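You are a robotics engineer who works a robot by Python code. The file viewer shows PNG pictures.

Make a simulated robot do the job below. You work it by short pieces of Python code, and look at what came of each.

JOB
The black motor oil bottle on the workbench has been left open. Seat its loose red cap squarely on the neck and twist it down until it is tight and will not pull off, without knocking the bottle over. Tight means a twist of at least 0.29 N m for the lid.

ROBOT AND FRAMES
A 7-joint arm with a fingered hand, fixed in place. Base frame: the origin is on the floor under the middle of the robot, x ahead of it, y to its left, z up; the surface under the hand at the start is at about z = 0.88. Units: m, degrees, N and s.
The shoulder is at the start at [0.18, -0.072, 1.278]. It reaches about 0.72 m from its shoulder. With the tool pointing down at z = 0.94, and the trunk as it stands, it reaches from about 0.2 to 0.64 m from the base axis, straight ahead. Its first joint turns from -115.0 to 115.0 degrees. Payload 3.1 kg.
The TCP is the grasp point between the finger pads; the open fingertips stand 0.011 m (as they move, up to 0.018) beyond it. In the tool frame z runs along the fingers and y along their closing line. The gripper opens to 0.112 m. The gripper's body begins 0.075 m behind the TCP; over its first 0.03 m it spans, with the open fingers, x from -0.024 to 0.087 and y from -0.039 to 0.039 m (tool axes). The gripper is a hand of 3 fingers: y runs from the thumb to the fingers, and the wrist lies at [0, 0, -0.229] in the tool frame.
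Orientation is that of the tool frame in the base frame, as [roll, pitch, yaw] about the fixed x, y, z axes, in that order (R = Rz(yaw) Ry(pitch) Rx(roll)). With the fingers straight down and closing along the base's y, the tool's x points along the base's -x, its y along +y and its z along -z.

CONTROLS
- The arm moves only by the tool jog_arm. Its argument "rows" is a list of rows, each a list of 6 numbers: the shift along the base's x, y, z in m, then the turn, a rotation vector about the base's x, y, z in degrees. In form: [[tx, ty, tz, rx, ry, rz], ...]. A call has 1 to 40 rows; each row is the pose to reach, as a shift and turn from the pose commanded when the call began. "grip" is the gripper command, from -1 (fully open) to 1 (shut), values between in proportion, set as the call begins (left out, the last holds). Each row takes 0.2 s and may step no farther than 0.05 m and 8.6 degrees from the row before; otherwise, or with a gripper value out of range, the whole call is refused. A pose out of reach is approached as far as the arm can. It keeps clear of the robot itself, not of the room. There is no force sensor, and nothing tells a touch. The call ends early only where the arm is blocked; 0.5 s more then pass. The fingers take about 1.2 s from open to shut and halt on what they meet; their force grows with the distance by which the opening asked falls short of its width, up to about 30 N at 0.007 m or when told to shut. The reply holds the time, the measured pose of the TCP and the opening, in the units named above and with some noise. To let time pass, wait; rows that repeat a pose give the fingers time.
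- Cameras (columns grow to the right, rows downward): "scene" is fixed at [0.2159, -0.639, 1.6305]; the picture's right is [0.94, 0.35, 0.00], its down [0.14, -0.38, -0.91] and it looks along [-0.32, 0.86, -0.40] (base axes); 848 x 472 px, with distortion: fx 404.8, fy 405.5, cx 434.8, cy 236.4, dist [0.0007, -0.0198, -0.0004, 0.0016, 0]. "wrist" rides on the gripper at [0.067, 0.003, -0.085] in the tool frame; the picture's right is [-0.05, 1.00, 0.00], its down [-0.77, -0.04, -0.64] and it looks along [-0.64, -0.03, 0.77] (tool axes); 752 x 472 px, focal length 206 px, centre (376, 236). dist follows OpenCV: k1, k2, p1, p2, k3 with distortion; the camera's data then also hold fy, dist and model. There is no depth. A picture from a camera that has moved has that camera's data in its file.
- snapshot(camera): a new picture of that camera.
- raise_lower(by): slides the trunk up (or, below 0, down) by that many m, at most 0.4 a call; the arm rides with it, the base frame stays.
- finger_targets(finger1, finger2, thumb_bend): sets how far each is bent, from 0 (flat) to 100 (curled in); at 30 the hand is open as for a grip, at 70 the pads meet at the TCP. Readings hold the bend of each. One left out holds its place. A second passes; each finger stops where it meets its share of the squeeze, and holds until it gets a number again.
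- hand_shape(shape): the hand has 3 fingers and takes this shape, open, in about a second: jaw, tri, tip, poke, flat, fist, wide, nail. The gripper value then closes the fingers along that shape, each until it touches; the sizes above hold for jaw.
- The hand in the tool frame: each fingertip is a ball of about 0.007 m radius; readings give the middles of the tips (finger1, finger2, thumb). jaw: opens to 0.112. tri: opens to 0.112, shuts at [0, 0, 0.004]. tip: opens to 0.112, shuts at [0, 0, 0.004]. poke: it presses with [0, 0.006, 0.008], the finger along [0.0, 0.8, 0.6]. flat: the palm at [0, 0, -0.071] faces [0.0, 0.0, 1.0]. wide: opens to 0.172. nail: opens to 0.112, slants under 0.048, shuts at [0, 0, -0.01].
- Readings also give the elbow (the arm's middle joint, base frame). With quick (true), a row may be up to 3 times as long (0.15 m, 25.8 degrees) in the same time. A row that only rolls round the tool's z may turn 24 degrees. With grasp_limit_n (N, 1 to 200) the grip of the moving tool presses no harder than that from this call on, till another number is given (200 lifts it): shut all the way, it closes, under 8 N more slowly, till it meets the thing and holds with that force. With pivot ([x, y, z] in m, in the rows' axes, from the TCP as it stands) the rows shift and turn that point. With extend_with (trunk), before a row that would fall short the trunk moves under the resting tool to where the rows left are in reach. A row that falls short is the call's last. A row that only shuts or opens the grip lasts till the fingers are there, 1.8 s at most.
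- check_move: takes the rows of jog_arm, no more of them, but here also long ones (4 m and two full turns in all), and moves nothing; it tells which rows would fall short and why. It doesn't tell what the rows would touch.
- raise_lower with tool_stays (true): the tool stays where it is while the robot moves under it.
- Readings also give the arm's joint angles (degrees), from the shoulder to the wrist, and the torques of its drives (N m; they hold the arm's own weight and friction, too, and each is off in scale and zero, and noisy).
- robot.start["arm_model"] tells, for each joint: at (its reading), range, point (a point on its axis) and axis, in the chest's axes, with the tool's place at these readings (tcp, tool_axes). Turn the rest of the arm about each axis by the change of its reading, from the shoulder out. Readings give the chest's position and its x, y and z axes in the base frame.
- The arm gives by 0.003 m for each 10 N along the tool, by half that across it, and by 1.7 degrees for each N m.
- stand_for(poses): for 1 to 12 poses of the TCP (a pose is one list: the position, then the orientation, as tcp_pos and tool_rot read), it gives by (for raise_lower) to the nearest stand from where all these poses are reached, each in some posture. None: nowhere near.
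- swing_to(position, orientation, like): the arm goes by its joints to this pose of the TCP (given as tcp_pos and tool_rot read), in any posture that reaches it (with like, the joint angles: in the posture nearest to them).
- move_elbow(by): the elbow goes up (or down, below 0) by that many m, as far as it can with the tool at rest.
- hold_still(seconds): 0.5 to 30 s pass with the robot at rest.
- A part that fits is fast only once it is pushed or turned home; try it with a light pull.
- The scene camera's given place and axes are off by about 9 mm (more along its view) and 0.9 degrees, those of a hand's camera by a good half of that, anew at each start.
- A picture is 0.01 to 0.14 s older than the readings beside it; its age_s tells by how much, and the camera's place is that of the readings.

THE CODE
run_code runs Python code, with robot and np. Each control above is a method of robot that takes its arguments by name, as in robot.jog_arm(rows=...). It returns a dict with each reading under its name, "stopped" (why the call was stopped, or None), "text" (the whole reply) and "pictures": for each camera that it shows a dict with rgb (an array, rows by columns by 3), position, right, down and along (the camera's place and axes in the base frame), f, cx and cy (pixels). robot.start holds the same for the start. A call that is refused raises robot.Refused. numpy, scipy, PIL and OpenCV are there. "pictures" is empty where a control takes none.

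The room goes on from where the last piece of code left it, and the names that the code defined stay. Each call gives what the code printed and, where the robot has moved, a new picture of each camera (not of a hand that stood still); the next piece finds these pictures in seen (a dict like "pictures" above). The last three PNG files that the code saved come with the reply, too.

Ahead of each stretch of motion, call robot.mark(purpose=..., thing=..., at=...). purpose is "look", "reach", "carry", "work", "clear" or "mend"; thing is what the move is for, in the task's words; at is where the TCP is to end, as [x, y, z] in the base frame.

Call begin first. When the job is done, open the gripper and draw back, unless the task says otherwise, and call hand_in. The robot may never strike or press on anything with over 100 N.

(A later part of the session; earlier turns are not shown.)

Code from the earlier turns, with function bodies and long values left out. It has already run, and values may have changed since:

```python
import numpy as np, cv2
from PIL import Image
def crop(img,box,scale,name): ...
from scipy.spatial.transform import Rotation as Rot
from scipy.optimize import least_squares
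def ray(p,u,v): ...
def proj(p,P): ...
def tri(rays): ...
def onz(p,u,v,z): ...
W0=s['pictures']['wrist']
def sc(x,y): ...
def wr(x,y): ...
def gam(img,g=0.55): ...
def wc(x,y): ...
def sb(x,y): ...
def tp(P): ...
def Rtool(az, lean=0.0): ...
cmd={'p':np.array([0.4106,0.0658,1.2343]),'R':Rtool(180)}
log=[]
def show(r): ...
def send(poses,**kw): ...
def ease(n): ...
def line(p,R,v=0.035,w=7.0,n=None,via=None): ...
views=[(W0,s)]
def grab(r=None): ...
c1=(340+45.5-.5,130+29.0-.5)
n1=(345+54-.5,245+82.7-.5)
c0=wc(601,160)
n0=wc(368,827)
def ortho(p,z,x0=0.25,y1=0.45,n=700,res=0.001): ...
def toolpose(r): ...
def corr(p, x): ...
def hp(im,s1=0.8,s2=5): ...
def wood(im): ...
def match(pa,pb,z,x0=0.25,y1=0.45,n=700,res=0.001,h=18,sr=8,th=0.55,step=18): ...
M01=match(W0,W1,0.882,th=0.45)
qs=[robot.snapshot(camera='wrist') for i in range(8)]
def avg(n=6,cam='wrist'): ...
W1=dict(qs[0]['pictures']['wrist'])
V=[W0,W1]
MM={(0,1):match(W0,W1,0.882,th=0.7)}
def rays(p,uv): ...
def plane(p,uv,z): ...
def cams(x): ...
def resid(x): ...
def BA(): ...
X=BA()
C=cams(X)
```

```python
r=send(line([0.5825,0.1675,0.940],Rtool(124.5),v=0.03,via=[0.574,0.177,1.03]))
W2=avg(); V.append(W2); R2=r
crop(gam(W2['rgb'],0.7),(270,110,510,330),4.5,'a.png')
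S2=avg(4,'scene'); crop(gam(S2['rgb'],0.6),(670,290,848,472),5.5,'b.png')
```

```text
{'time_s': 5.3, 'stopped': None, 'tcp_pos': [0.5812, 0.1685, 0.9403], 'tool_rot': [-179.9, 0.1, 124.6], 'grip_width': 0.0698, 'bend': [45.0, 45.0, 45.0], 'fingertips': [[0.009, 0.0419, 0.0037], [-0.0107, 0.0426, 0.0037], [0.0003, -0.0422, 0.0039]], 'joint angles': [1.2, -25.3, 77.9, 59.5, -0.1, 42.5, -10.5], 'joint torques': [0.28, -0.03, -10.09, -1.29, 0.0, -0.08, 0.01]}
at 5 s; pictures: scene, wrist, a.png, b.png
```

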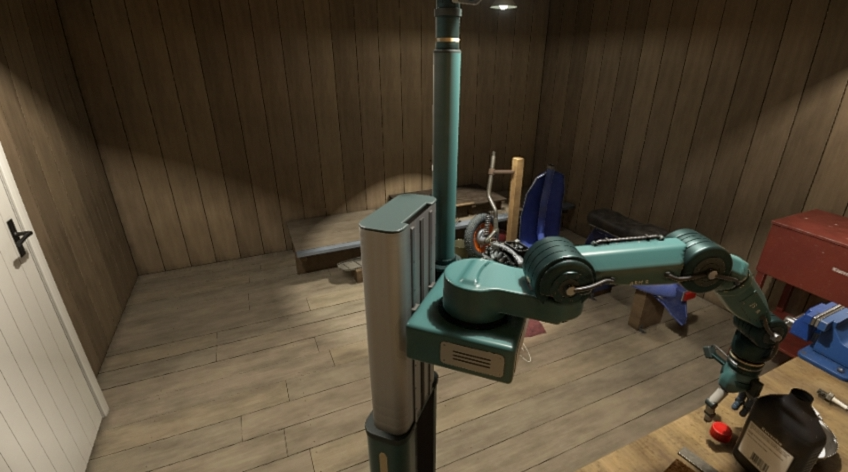

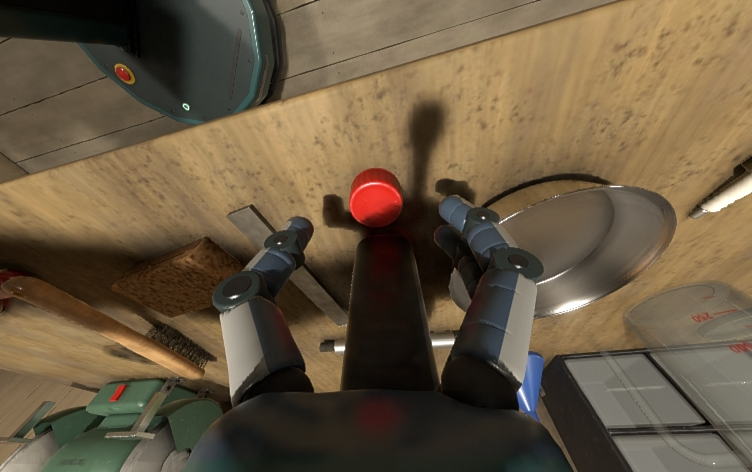

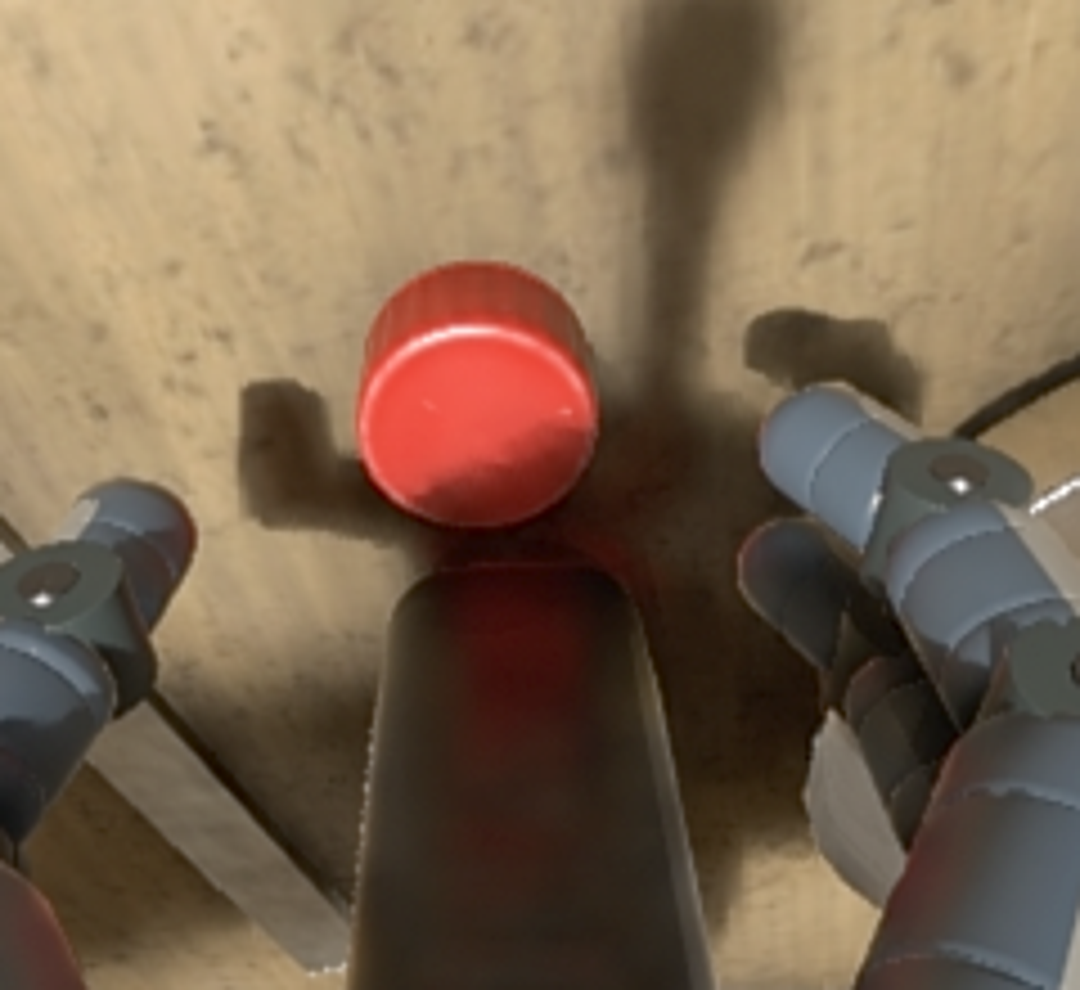

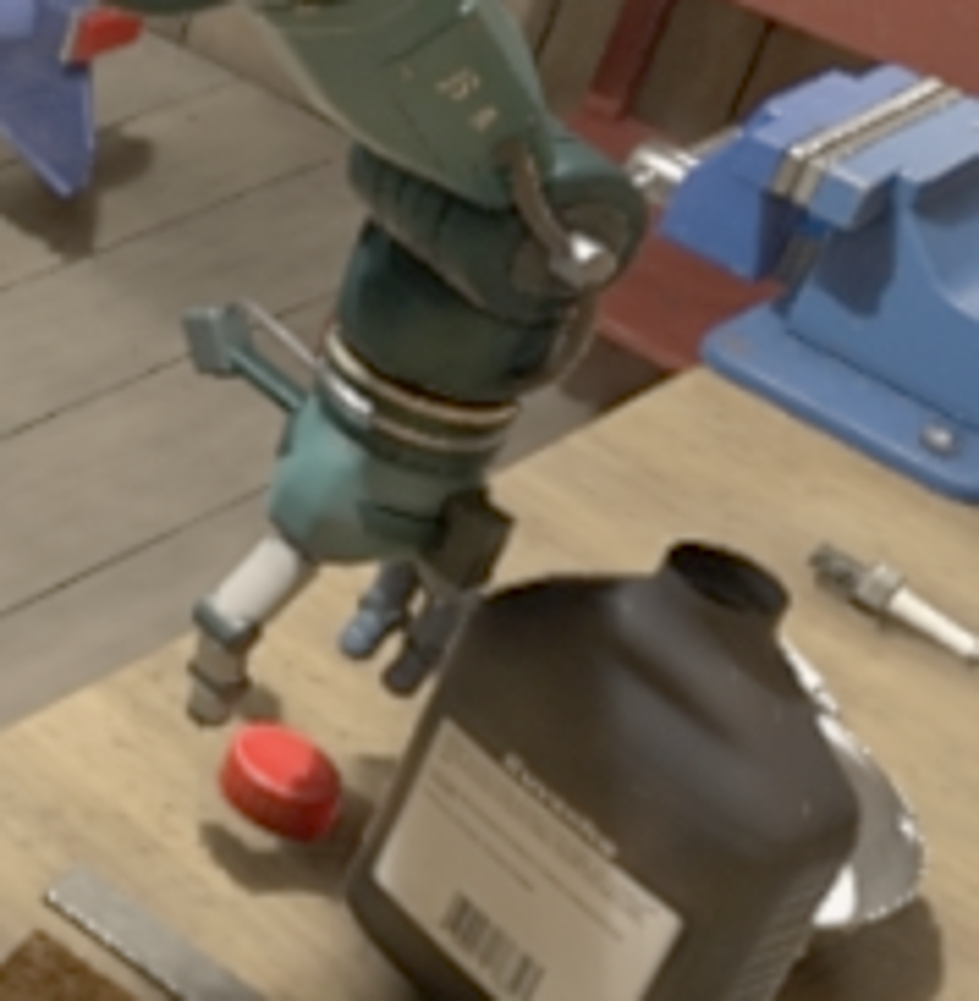

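```python
C=cams(np.r_[X,np.zeros(6)])
def rematch(i,j,**kw):
    MM[(i,j)]=match(C[i],C[j],X[6],**kw); print(i,j,len(MM[(i,j)]))
rematch(1,2,th=0.75); rematch(0,2,th=0.75)
X=BA();C=cams(X)
def redmask(im):
    f=im.astype(float); return (f[...,0]-1.0*f[...,1])/(f[...,0]+f[...,1]+20)
def redcontour(p,seed,th=0.36,up=4,hw=45):
    x0,y0=int(seed[0])-hw,int(seed[1])-hw
    sub=cv2.resize(p['rgb'][y0:y0+2*hw,x0:x0+2*hw],None,fx=up,fy=up,interpolation=cv2.INTER_CUBIC)
    m=((redmask(sub)>th)&(sub[...,0]>70)).astype(np.uint8)
    cs,_=cv2.findContours(m,cv2.RETR_EXTERNAL,cv2.CHAIN_APPROX_NONE); c=max(cs,key=cv2.contourArea)[:,0].astype(float)
    return (c+0.5)/up-0.5+[x0,y0]
th_=np.linspace(0,2*np.pi,90,endpoint=False)
def cyl(c,rad,h,ax=np.array([0,0,1.]),bev=0.0015):
    e1=np.cross(ax,[0,1,0.]);e1/=np.linalg.norm(e1);e2=np.cross(ax,e1)
    ring=np.outer(np.cos(th_),e1)+np.outer(np.sin(th_),e2)
    return np.vstack([c+ring*(rad-bev),c+ring*(rad-0.3*bev)-ax*0.3*bev,c+ring*rad-ax*bev,c+ring*rad-ax*h])
def sdist(uv,pts):
    hull=cv2.convexHull(uv.astype(np.float32),returnPoints=False)[:,0]; H=uv[hull]
    e=np.roll(H,-1,0)-H; n=np.stack([e[:,1],-e[:,0]],1); n/=np.linalg.norm(n,axis=1)[:,None]+1e-12
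    if ((H.mean(0)-H)*n).sum(1).mean()>0: n=-n
    return ((pts[:,None]-H[None])*n[None]).sum(2).max(1)
cons=[redcontour(C[i],proj(C[i],[0.586,0.163,0.89])[0])[::4] for i in range(3)]
def f(x): return np.concatenate([sdist(proj(C[i],cyl(x[:3],x[3],x[2]-X[6])),cons[i]) for i in range(3)])
ft=least_squares(f,[0.586,0.163,0.898,0.019],x_scale=0.001,loss='soft_l1',f_scale=0.3); print(ft.x,np.sqrt(np.mean(ft.fun**2)),'h',ft.x[2]-X[6])
capfit=ft.x
print('bottle end',onz(C[2],270+515/4.5-.5,110+566/4.5-.5,X[6]+0.003))
def overlay(p,pts,box,sc_,name,g=0.7,extra=None):
    im=np.array(Image.fromarray(gam(p['rgb'],g)).crop(box).resize((int((box[2]-box[0])*sc_),int((box[3]-box[1])*sc_)),Image.BICUBIC))
    for k,P in enumerate(pts):
        for u,v in proj(p,P): cv2.circle(im,(int((u+.5-box[0])*sc_),int((v+.5-box[1])*sc_)),1,[(0,255,0),(0,255,255),(255,255,0)][k%3],-1)
    Image.fromarray(im).save(name)
def ball(p,c,rad=0.007):
    d=c-p['position'];d/=np.linalg.norm(d);e1=np.cross(d,[0,0,1.]);e1/=np.linalg.norm(e1);e2=np.cross(d,e1)
    return c+rad*(np.outer(np.cos(th_),e1)+np.outer(np.sin(th_),e2))
t,R=toolpose(R2); print(R.inv().apply(W2['position']-t))
tips=t+R.apply(R2['fingertips'])
overlay(C[2],[cyl(capfit[:3],capfit[3],capfit[2]-X[6]),np.vstack([ball(C[2],c) for c in tips])],(270,140,500,280),5,'a.png')
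print('cap in tool',R.inv().apply(capfit[:3]-t))
```

```text
1 2 34
0 2 25
mount mm [ 0.7 -2.3 -2.9] [1.8 2.6 3.2] deg [-0.36  0.13  0.04] [0.07 0.23 0.28] z 0.8781 0.0038 rms 0.3825051866622439
 view 0 [-0.1 -0.2  0.1] [-0.07  0.05  0.05]
 view 1 [ 0.7  0.1 -0.2] [ 0.02 -0.   -0.01]
 view 2 [-0.4 -0.  -0. ] [ 0.02 -0.04 -0.03]
[0.58580857 0.16333294 0.89777168 0.01886787] 1.3318805438956396 h 0.019705777684146386
bottle end [0.61499208 0.13161176 0.8810659 ]
[ 0.06699443  0.00413603 -0.0848244 ]
cap in tool [-0.00679591  0.00093364  0.04253868]
at 5 s; pictures: a.png
```

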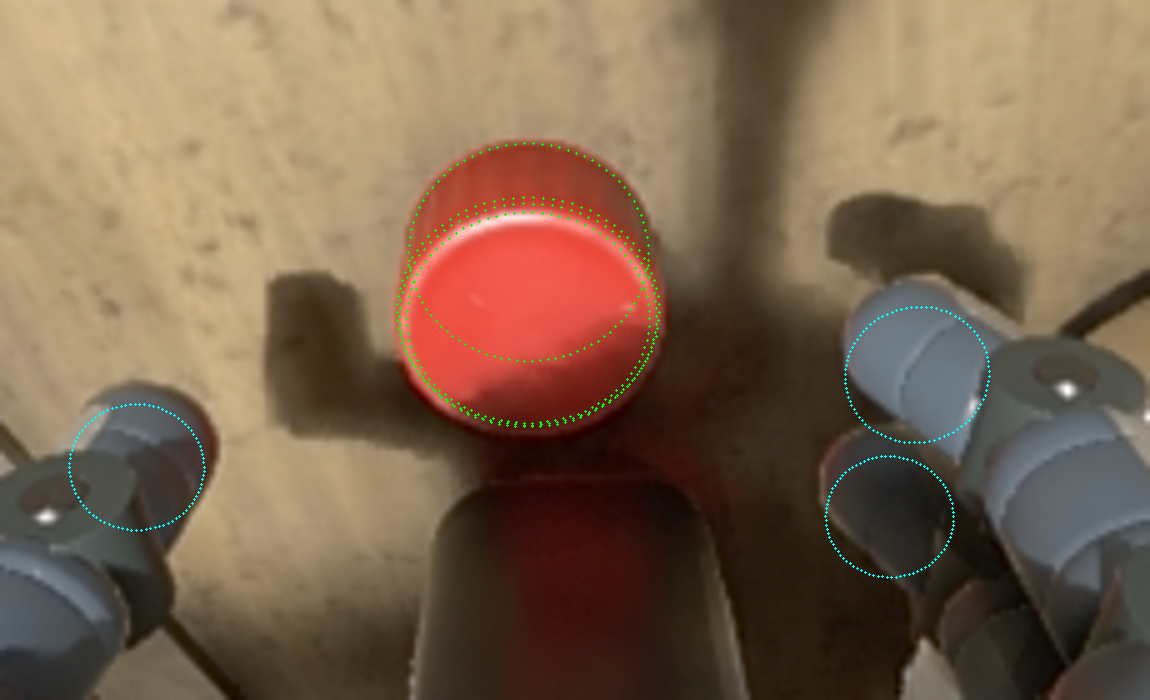

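```python
def o5(pts): return np.array([(270+x/5-.5,140+y/5-.5) for x,y in pts])
tipobs=[(np.array([0.0097,0.0422,0.0038]),o5([(895,281),(865,300),(846,330),(845,360),(858,390)])),
        (np.array([-0.0103,0.0422,0.0038]),o5([(865,427),(838,440),(821,468),(822,500)])),
        (np.array([0,-0.0425,0.0036]),o5([(135,382),(170,388),(200,408),(217,440),(215,470)]))]
CT={'position':np.array([0.0671,0.003,-0.085]),'right':np.array([-0.0455,0.9989,-0.0003]),'along':np.array([-0.6357,-0.0287,0.7714]),'f':206.5,'cx':376.,'cy':236.}
CT['down']=np.cross(CT['along'],CT['right'])
resid0=resid
def resid(x):
    c=corr(CT,x[:6]); out=[resid0(x)]
    for P,uv in tipobs:
        d=rays(c,uv); d/=np.linalg.norm(d,axis=1)[:,None]; w=P-c['position']
        out.append((np.linalg.norm(w-d*(d@w)[:,None],axis=1)-0.0072)/0.001)
    return np.concatenate(out)
X=BA();C=cams(X); print(np.round(resid(X)[-14:],2))
man=[None,None,np.array([(270+x/4.5-.5,110+y/4.5-.5) for x,y in [(480,260),(440,266),(400,290),(372,330),(361,380),(357,425),(368,470),(400,505),(440,522),(480,527),(530,516),(570,488),(595,445),(598,400),(588,345),(562,297),(525,270)]]),]
man[1]=np.array([(340+x/10-.5,130+y/10-.5) for x,y in [(455,102),(400,113),(350,155),(320,220),(312,285),(325,355),(370,410),(440,432),(510,420),(570,370),(597,300),(592,235),(565,165),(515,117)]])
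man[0]=np.array([wc(x,y) for x,y in [(597,66),(555,80),(532,120),(531,160),(550,200),(597,218),(645,200),(670,150),(660,105),(635,76)]])
def f(x): return np.concatenate([sdist(proj(C[i],cyl(x[:3],x[3],x[2]-X[6])),man[i]) for i in range(3)])
ft=least_squares(f,[0.586,0.163,0.898,0.019],x_scale=0.001,loss='soft_l1',f_scale=0.3); print(ft.x,np.sqrt(np.mean(ft.fun**2)),'h',ft.x[2]-X[6])
capfit=ft.x
print('bottle end',onz(C[2],270+515/4.5-.5,110+566/4.5-.5,X[6]+0.003))
print('neck',tri([ray(C[0],*n0),ray(C[1],*n1)]))
def toolfromcam(p,x):
    c=corr(CT,x[:6]); A=np.stack([p['right'],p['down'],p['along']],1);B=np.stack([c['right'],c['down'],c['along']],1)
    R=Rot.from_matrix(A@B.T); return p['position']-R.apply(c['position']),R
for i in range(3):
    t,R=toolfromcam(C[i],X); print(i,t.round(4),R.as_euler('xyz',degrees=True).round(2))
print('cap in tool',R.inv().apply(capfit[:3]-t))
tips=t+R.apply([o[0] for o in tipobs])
overlay(C[2],[cyl(capfit[:3],capfit[3],capfit[2]-X[6]),np.vstack([ball(C[2],c) for c in tips])],(270,140,500,280),5,'a.png')
```

```text
mount mm [ 1.   0.3 -5.9] [0.6 0.4 1.2] deg [-0.36  0.1   0.08] [0.07 0.16 0.18] z 0.8819 0.0011 rms 0.3862322683900583
 view 0 [-0.1 -0.2  0.1] [-0.07  0.05  0.05]
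 view 1 [ 0.7  0.1 -0.2] [ 0.02 -0.   -0.01]
 view 2 [-0.4 -0.  -0. ] [ 0.03 -0.04 -0.03]
[-0.18 -0.2  -0.03 -0.03  0.16  0.32  0.43  0.17 -0.2   0.38 -0.08 -0.16
  0.07  0.24]
[0.58637764 0.16350786 0.90305331 0.01956905] 0.2521322689192016 h 0.02111188358113203
bottle end [0.61526263 0.13159907 0.88494142]
neck (array([0.64663643, 0.0848424 , 1.09133409]), [np.float64(0.0003646693204154398), np.float64(0.00036466932041581847)])
0 [0.4106 0.0679 1.2345] [-1.7998e+02 -3.0000e-02  1.7997e+02]
1 [0.5576 0.1827 1.101 ] [1.8000e+02 9.0000e-02 1.2472e+02]
2 [0.5819 0.169  0.94  ] [-1.7989e+02  2.0000e-02  1.2469e+02]
cap in tool [-0.00710716  0.0006443   0.03697545]
at 5 s; pictures: a.png
```

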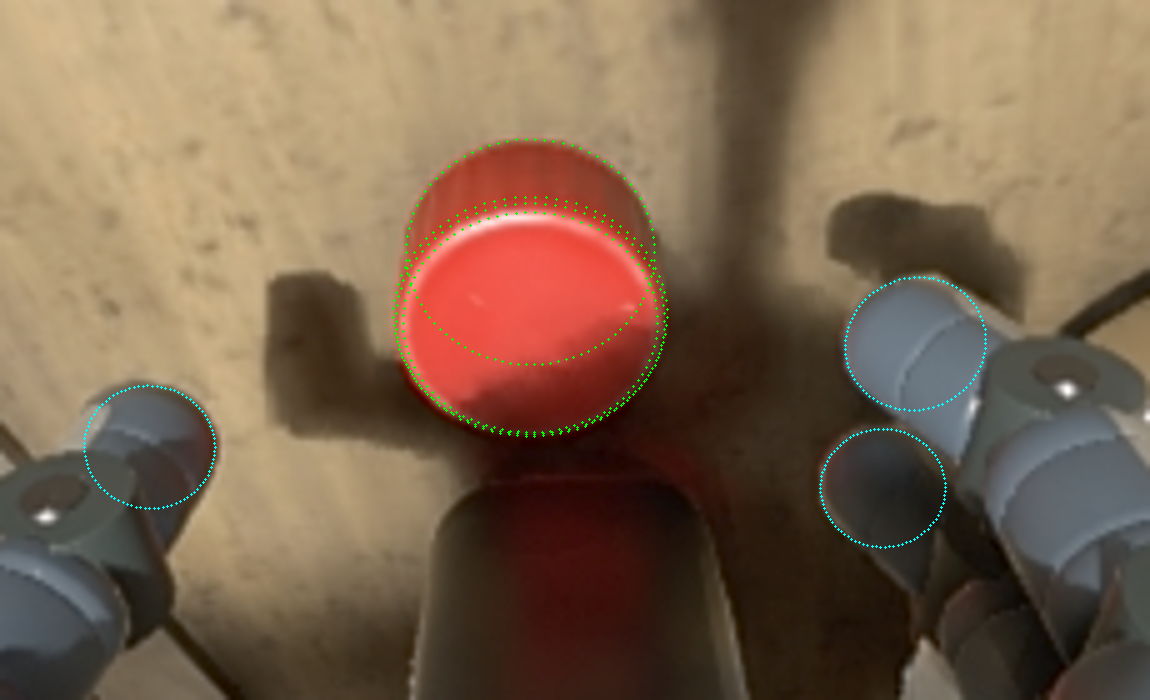

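```python
t,R=toolfromcam(C[2],X)
d=R.apply([-0.0066,0.0,0.0]); d[2]=0.8990-t[2]
tgt=cmd['p']+d; print(tgt)
r=send(line(tgt,cmd['R'],n=6,via=[tgt[0],tgt[1],0.925]))
W3=avg(); R3=r
r=send([(cmd['p'],cmd['R'])],grip=1.0)
W4=avg(); R4=r
crop(gam(W3['rgb'],0.7),(270,140,500,300),4.5,'a.png')
crop(gam(W4['rgb'],0.7),(270,140,500,300),4.5,'b.png')
S4=avg(4,'scene'); crop(gam(S4['rgb'],0.6),(670,290,848,472),5.5,'c.png')
```

```text
[0.58625643 0.16207328 0.89897283]
{'time_s': 6.9, 'stopped': None, 'tcp_pos': [0.587, 0.163, 0.899], 'tool_rot': [-179.9, 0.1, 124.6], 'grip_width': 0.0698, 'bend': [45.0, 45.0, 45.0], 'fingertips': [[0.009, 0.0419, 0.0037], [-0.0107, 0.0426, 0.0037], [0.0003, -0.0422, 0.0039]], 'joint angles': [-1.9, -20.2, 88.0, 49.3, -0.1, 42.6, -12.5], 'joint torques': [-0.47, -0.06, -10.26, -1.37, 0.02, -0.08, 0.04]}
{'time_s': 10.4, 'stopped': None, 'tcp_pos': [0.5871, 0.1631, 0.8993], 'tool_rot': [-179.9, 0.1, 124.6], 'grip_width': 0.0297, 'bend': [70.0, 70.0, 50.0], 'fingertips': [[0.0099, 0.0069, 0.0041], [-0.0094, 0.0065, 0.0038], [0.0004, -0.0375, 0.0033]], 'joint angles': [-1.9, -20.3, 87.9, 49.4, -0.1, 42.5, -12.5], 'joint torques': [-0.29, 0.02, -9.87, -1.63, 0.01, 0.01, 0.02]}
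at 10 s; pictures: scene, wrist, a.png, b.png, c.png
```

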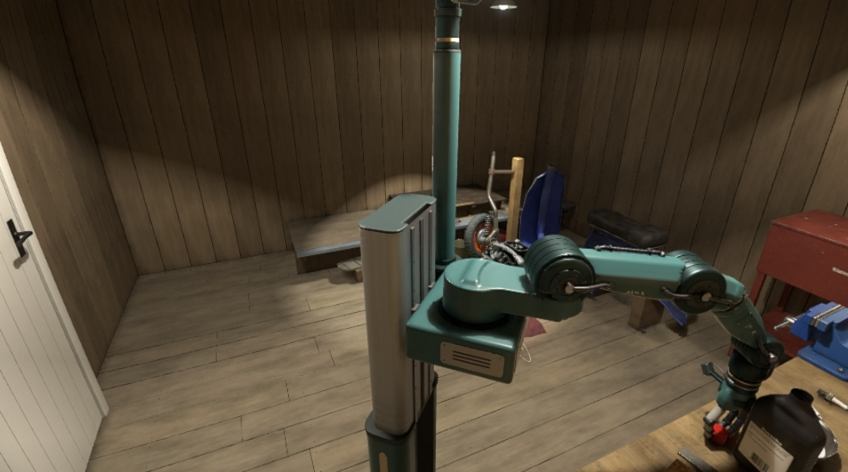

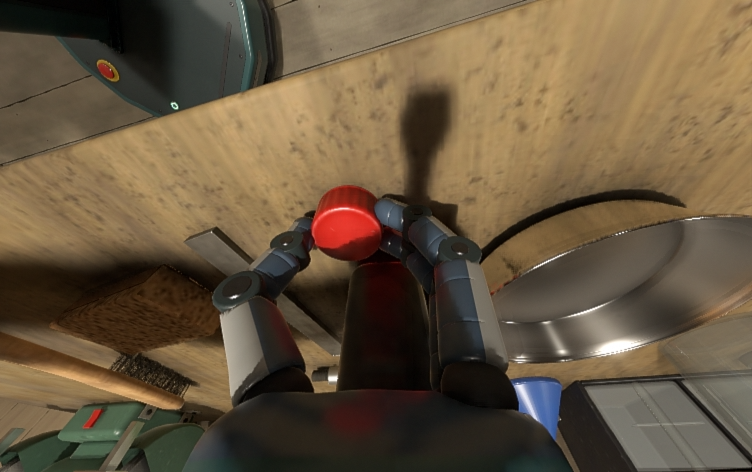

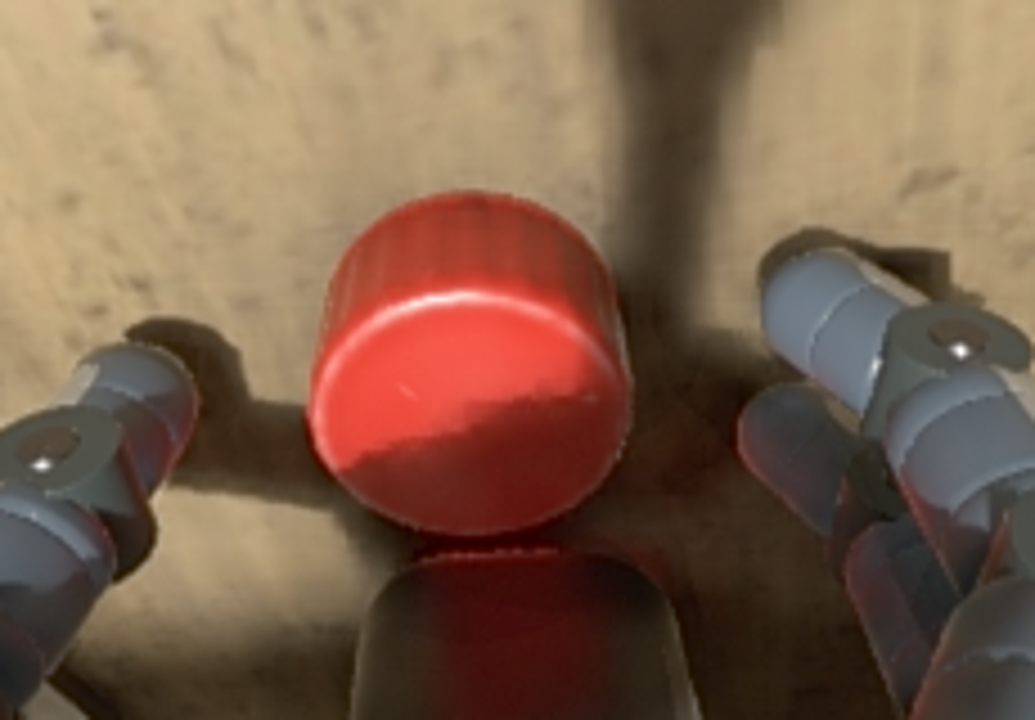

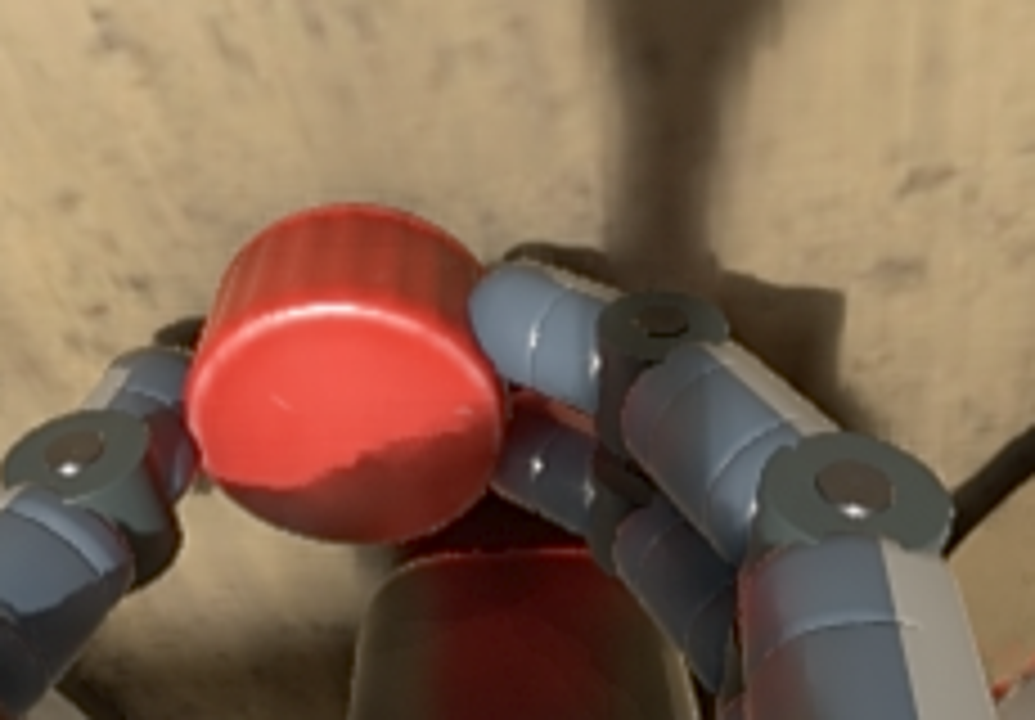

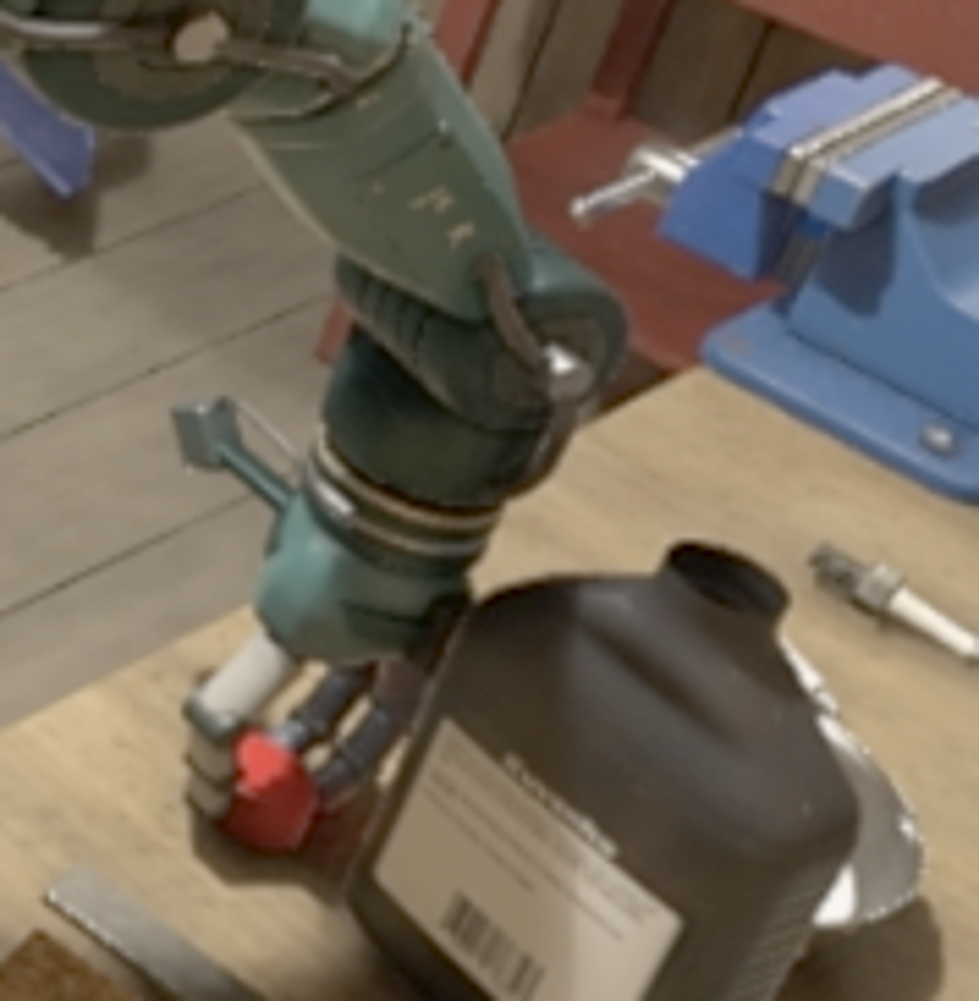

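```python
print(R4['text'])
cT=corr(CT,X[:6])
def tcam(W):
    c=dict(cT); c['rgb']=W['rgb']; return c
def o45(pts): return np.array([(270+x/4.5-.5,140+y/4.5-.5) for x,y in pts])
m3=o45([(470,190),(420,197),(370,225),(335,275),(320,340),(310,415),(325,465),(370,510),(420,530),(470,536),(530,526),(585,495),(622,450),(634,395),(625,330),(612,265),(570,220),(520,196)])
m4=o45([(350,203),(300,212),(250,245),(218,295),(198,350),(188,410),(225,495),(280,532),(350,545),(420,530),(475,495),(500,440),(470,260),(440,228),(400,209)])
def axv(a,b): 
    v=np.array([a,b,-1.]); return v/np.linalg.norm(v)
def fitcap(m,x0,rad=0.0195,h=0.0208,tilt=True):
    def f(x): return np.r_[sdist(proj(cT,cyl(x[:3],rad,h,axv(x[3],x[4]))),m),x[3:]/(0.3 if tilt else 0.001)]
    ft=least_squares(f,list(x0)+[0,0],x_scale=[.001]*3+[.02]*2); print(ft.x[:3].round(4),np.degrees(ft.x[3:]).round(1),np.sqrt(np.mean(ft.fun**2))); return ft.x
for m,x0 in((m3,[0,0,-0.004]),(m4,[0,-0.014,-0.004])):
    fitcap(m,x0,tilt=False); x=fitcap(m,x0)
overlay(tcam(W4),[cyl(x[:3],0.0195,0.0208,axv(*x[3:])),np.vstack([ball(cT,np.array(c)) for c in R4['fingertips']])],(270,140,500,300),4.5,'a.png')
```

```text
time_s: 10.4
tcp_pos: [0.5871, 0.1631, 0.8993]
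tool_rot: [-179.9, 0.1, 124.6]
grip_width: 0.0297
shape: jaw
bend: [70.0, 70.0, 50.0]
fingertips: [[0.0099, 0.0069, 0.0041], [-0.0094, 0.0065, 0.0038], [0.0004, -0.0375, 0.0033]]
joint angles: [-1.9, -20.3, 87.9, 49.4, -0.1, 42.5, -12.5]
joint torques: [-0.29, 0.02, -9.87, -1.63, 0.01, 0.01, 0.02]
elbow: [0.4194, 0.0927, 1.2732]
joints allow a turn about the tool's z of: [190.0, -160.0]
trunk travel left (down, up): [-0.875, 0.115]
chest position: [0.0048, 0.0012, 1.298]
chest axes: [[1.0, 0.0, -0.0022], [0.0, 1.0, -0.0018], [0.0022, 0.0018, 1.0]]
[ 0.0018  0.0004 -0.0054] [ 0. -0.] 0.4895480129905461
[ 0.002   0.0001 -0.0053] [ 0.8 -1.1] 0.4717628675917713
[-0.0002 -0.015  -0.004 ] [0. 0.] 0.6922023067932649
[ 0.0011 -0.0143 -0.0035] [6.  3.7] 0.5666225121412404
at 10 s; pictures: a.png
```

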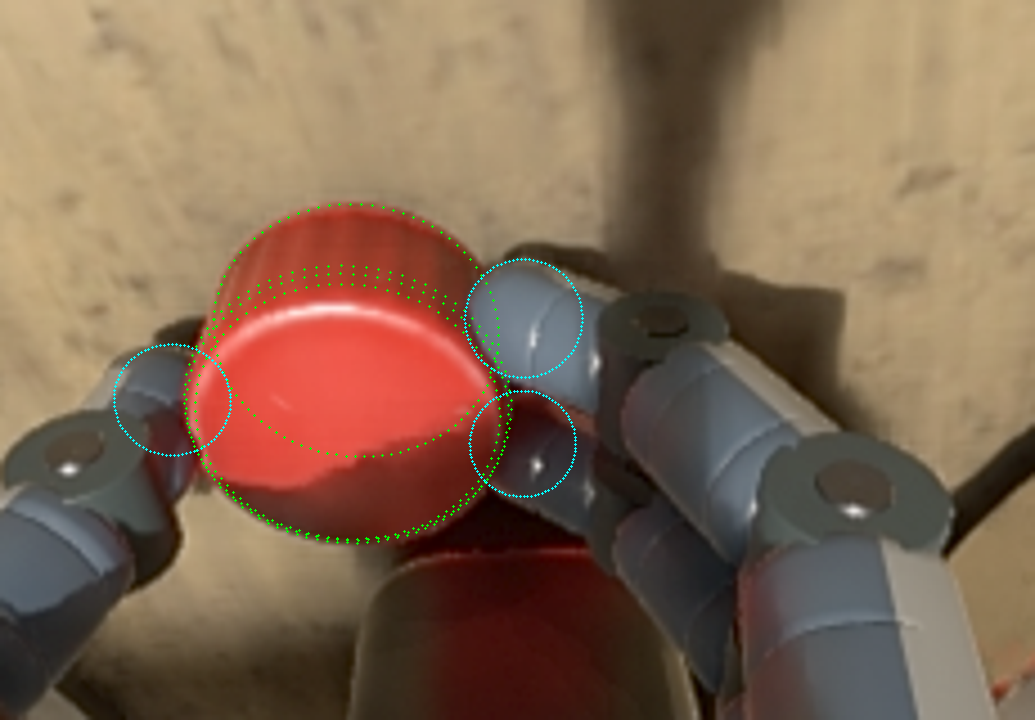

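```python
robot.mark(purpose='mend',thing='red cap',at=[0.586,0.162,0.899])
r=send([(cmd['p'],cmd['R'])],grip=1-0.024/0.056)
W5=avg(); R5=r
crop(gam(W5['rgb'],0.7),(270,140,500,300),4.5,'a.png')
```

```text
{'time_s': 11.1, 'stopped': None, 'tcp_pos': [0.5871, 0.1631, 0.8993], 'tool_rot': [-179.9, 0.1, 124.6], 'grip_width': 0.0299, 'bend': [70.0, 70.0, 50.0], 'fingertips': [[0.01, 0.0071, 0.0053], [-0.0094, 0.0065, 0.0038], [0.0004, -0.0375, 0.0033]], 'joint angles': [-1.9, -20.3, 87.9, 49.4, -0.1, 42.5, -12.5], 'joint torques': [-0.35, 0.09, -9.85, -1.51, 0.04, 0.01, 0.04]}
at 11 s; pictures: scene, wrist, a.png
```

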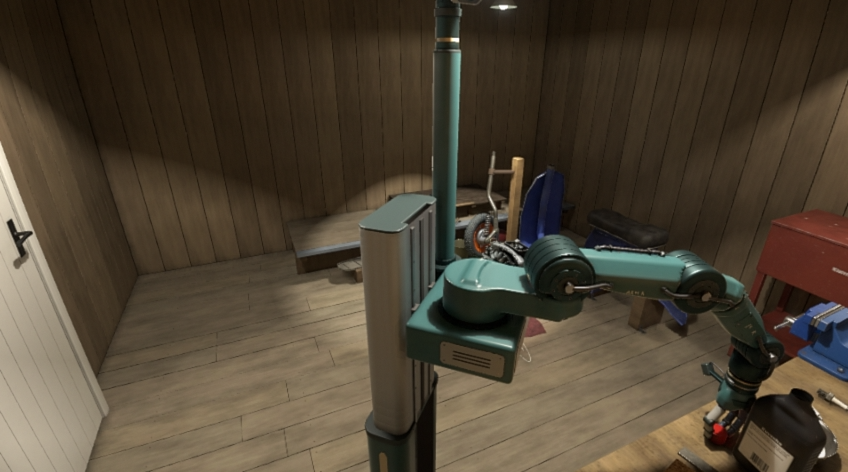

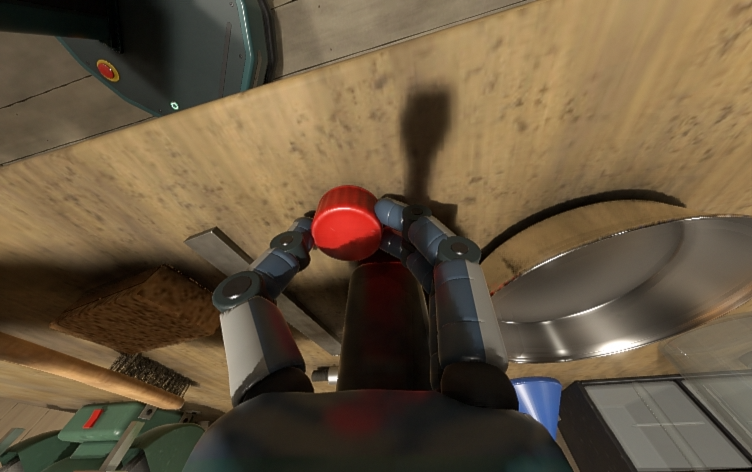

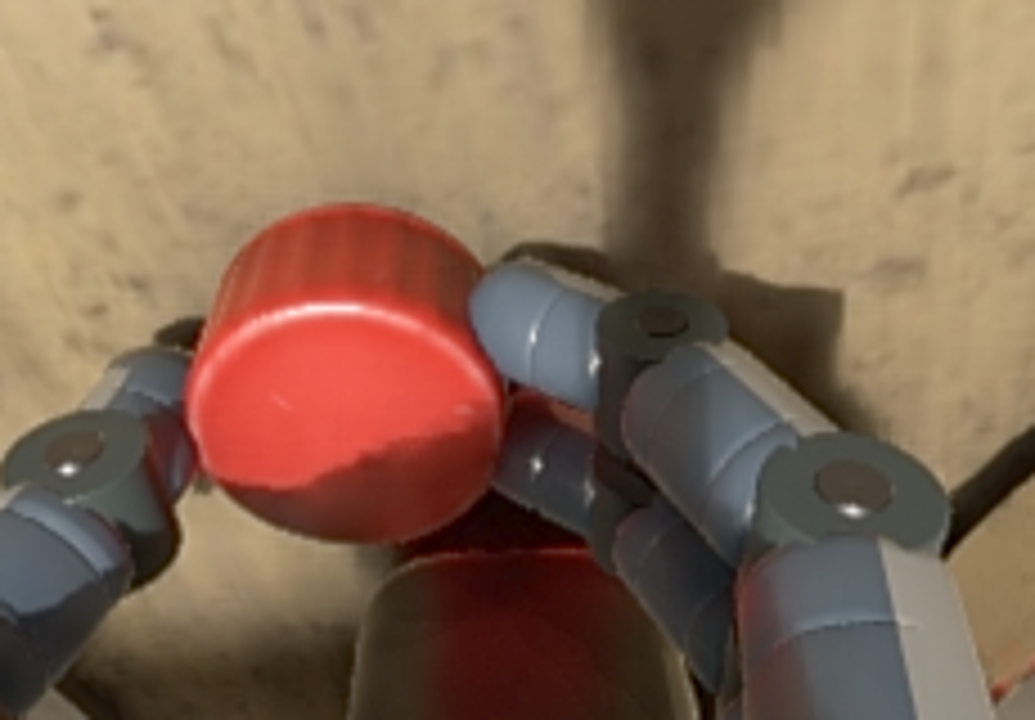

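```python
r=robot.finger_targets(finger1=60,finger2=60,thumb_bend=70); show(r); log.append(r)
W5=avg(); R5=r
crop(gam(W5['rgb'],0.7),(270,140,500,300),4.5,'a.png')
```

```text
{'time_s': 12.4, 'stopped': None, 'tcp_pos': [0.5874, 0.1621, 0.8984], 'tool_rot': [-179.9, 0.1, 124.6], 'grip_width': 0.033, 'bend': [53.0, 54.0, 66.0], 'fingertips': [[0.01, 0.03, 0.0052], [-0.0109, 0.0303, 0.0026], [0.0001, -0.0178, 0.0048]], 'joint angles': [-1.9, -20.3, 87.9, 49.5, -0.1, 42.5, -12.5], 'joint torques': [-0.1, 0.02, -9.71, -1.27, 0.07, -0.05, 0.03]}
at 12 s; pictures: scene, wrist, a.png
```

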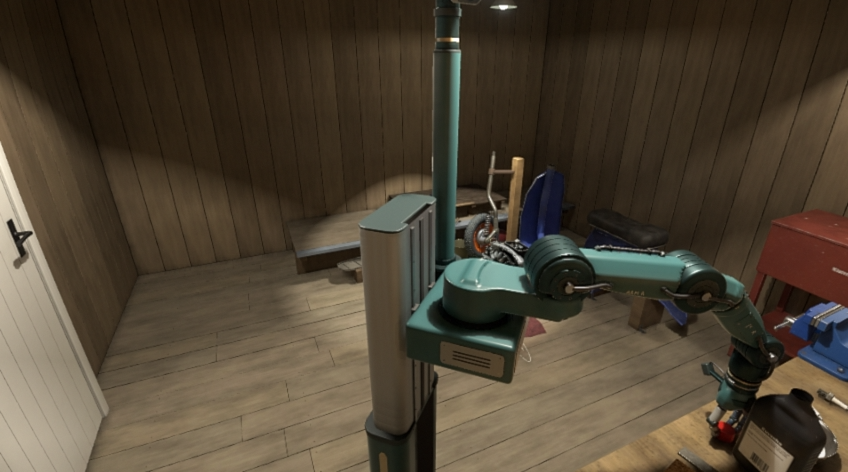

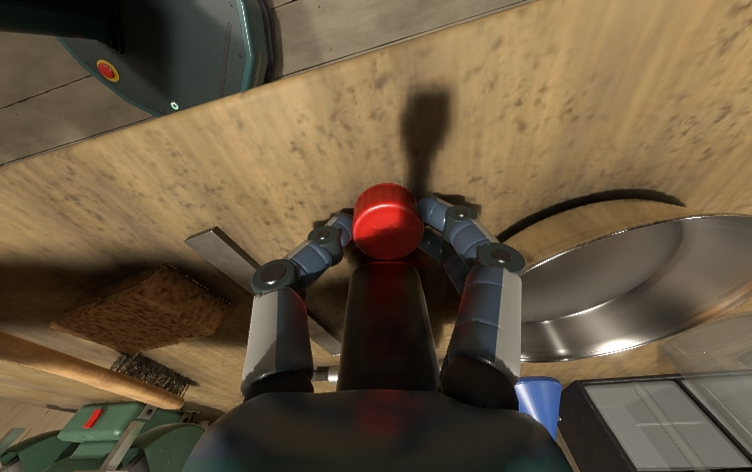

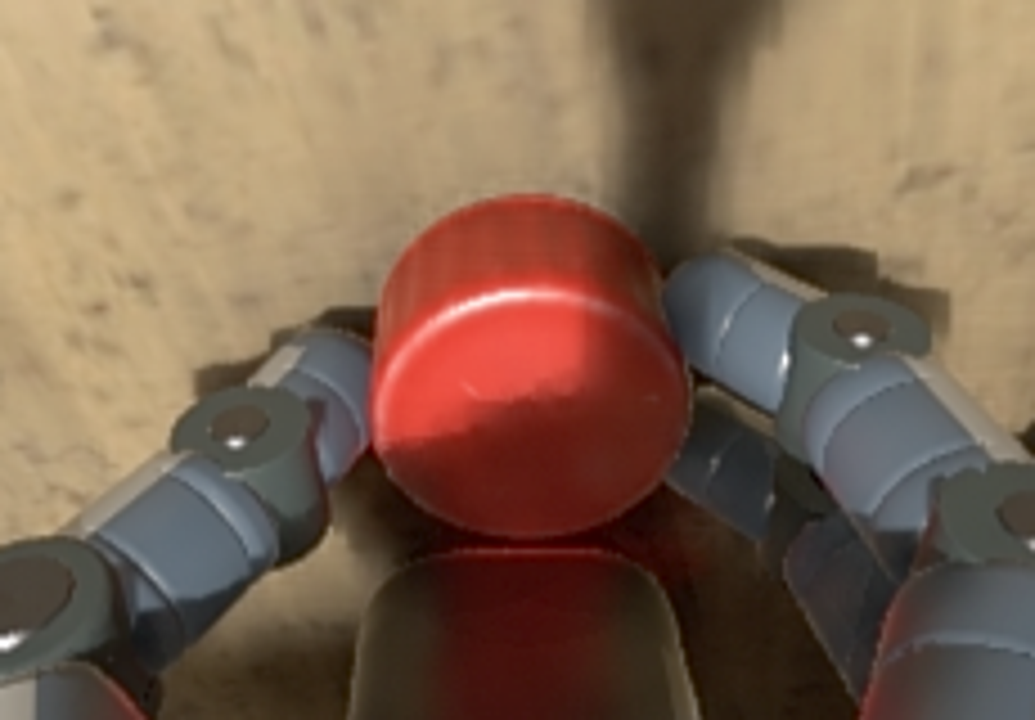

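```python
r=robot.finger_targets(finger1=69,finger2=69); show(r); log.append(r)
W5=avg(); R5=r
crop(gam(W5['rgb'],0.7),(270,140,500,300),4.5,'a.png')
```

```text
{'time_s': 13.4, 'stopped': None, 'tcp_pos': [0.5873, 0.1623, 0.8993], 'tool_rot': [180.0, 0.1, 124.8], 'grip_width': 0.032, 'bend': [53.0, 53.0, 69.0], 'fingertips': [[0.0101, 0.0308, 0.0071], [-0.0104, 0.0299, 0.0073], [0.0001, -0.0156, 0.0069]], 'joint angles': [-1.8, -20.4, 87.7, 49.6, -0.1, 42.5, -12.5], 'joint torques': [-0.49, 0.19, -8.16, -1.09, 0.03, 0.0, 0.03]}
at 13 s; pictures: scene, wrist, a.png
```

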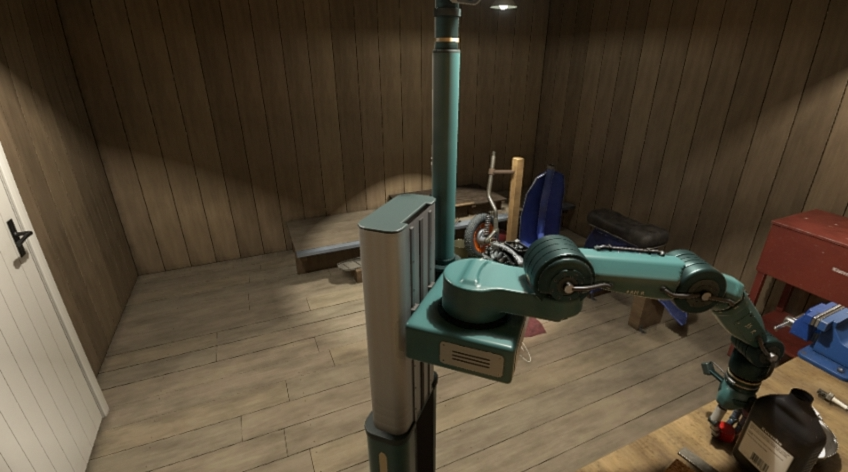

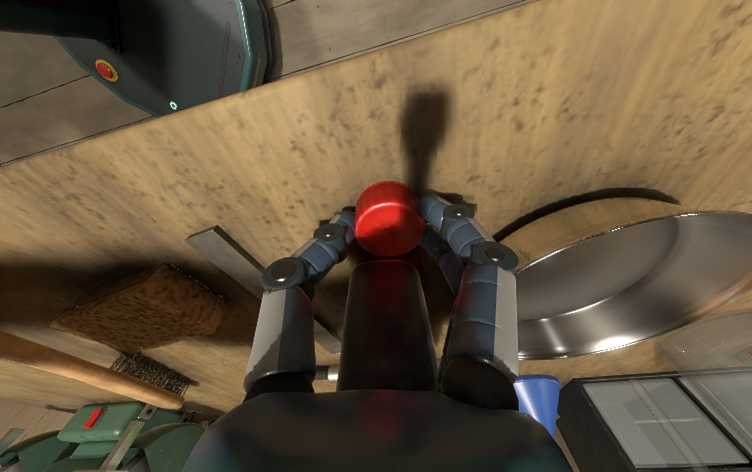

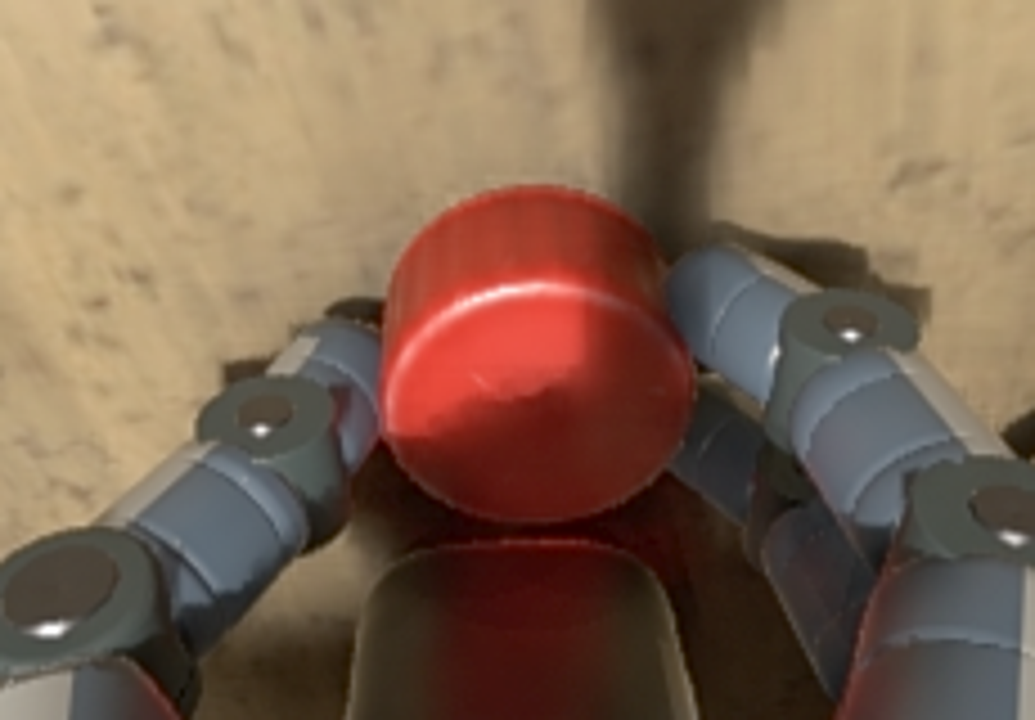

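```python
robot.mark(purpose='carry',thing='red cap',at=[0.647,0.085,1.095])
r=send(line([0.579,0.172,0.975],cmd['R'],n=6,via=[0.583,0.167,0.93]))
W6=avg(); R6=r
crop(gam(W6['rgb'],0.7),(320,160,460,280),8,'a.png')
S6=avg(4,'scene'); crop(gam(S6['rgb'],0.6),(690,360,790,440),10,'b.png')
```

```text
{'time_s': 15.1, 'stopped': None, 'tcp_pos': [0.5793, 0.172, 0.9734], 'tool_rot': [-179.9, 0.2, 124.7], 'grip_width': 0.0321, 'bend': [52.0, 52.0, 70.0], 'fingertips': [[0.0098, 0.0313, 0.0061], [-0.0102, 0.0308, 0.0074], [0.0007, -0.0148, 0.0069]], 'joint angles': [4.7, -30.5, 72.9, 62.1, -0.2, 44.9, -8.8], 'joint torques': [-0.79, 0.6, -9.75, -1.74, 0.06, 0.07, 0.01]}
at 15 s; pictures: scene, wrist, a.png, b.png
```

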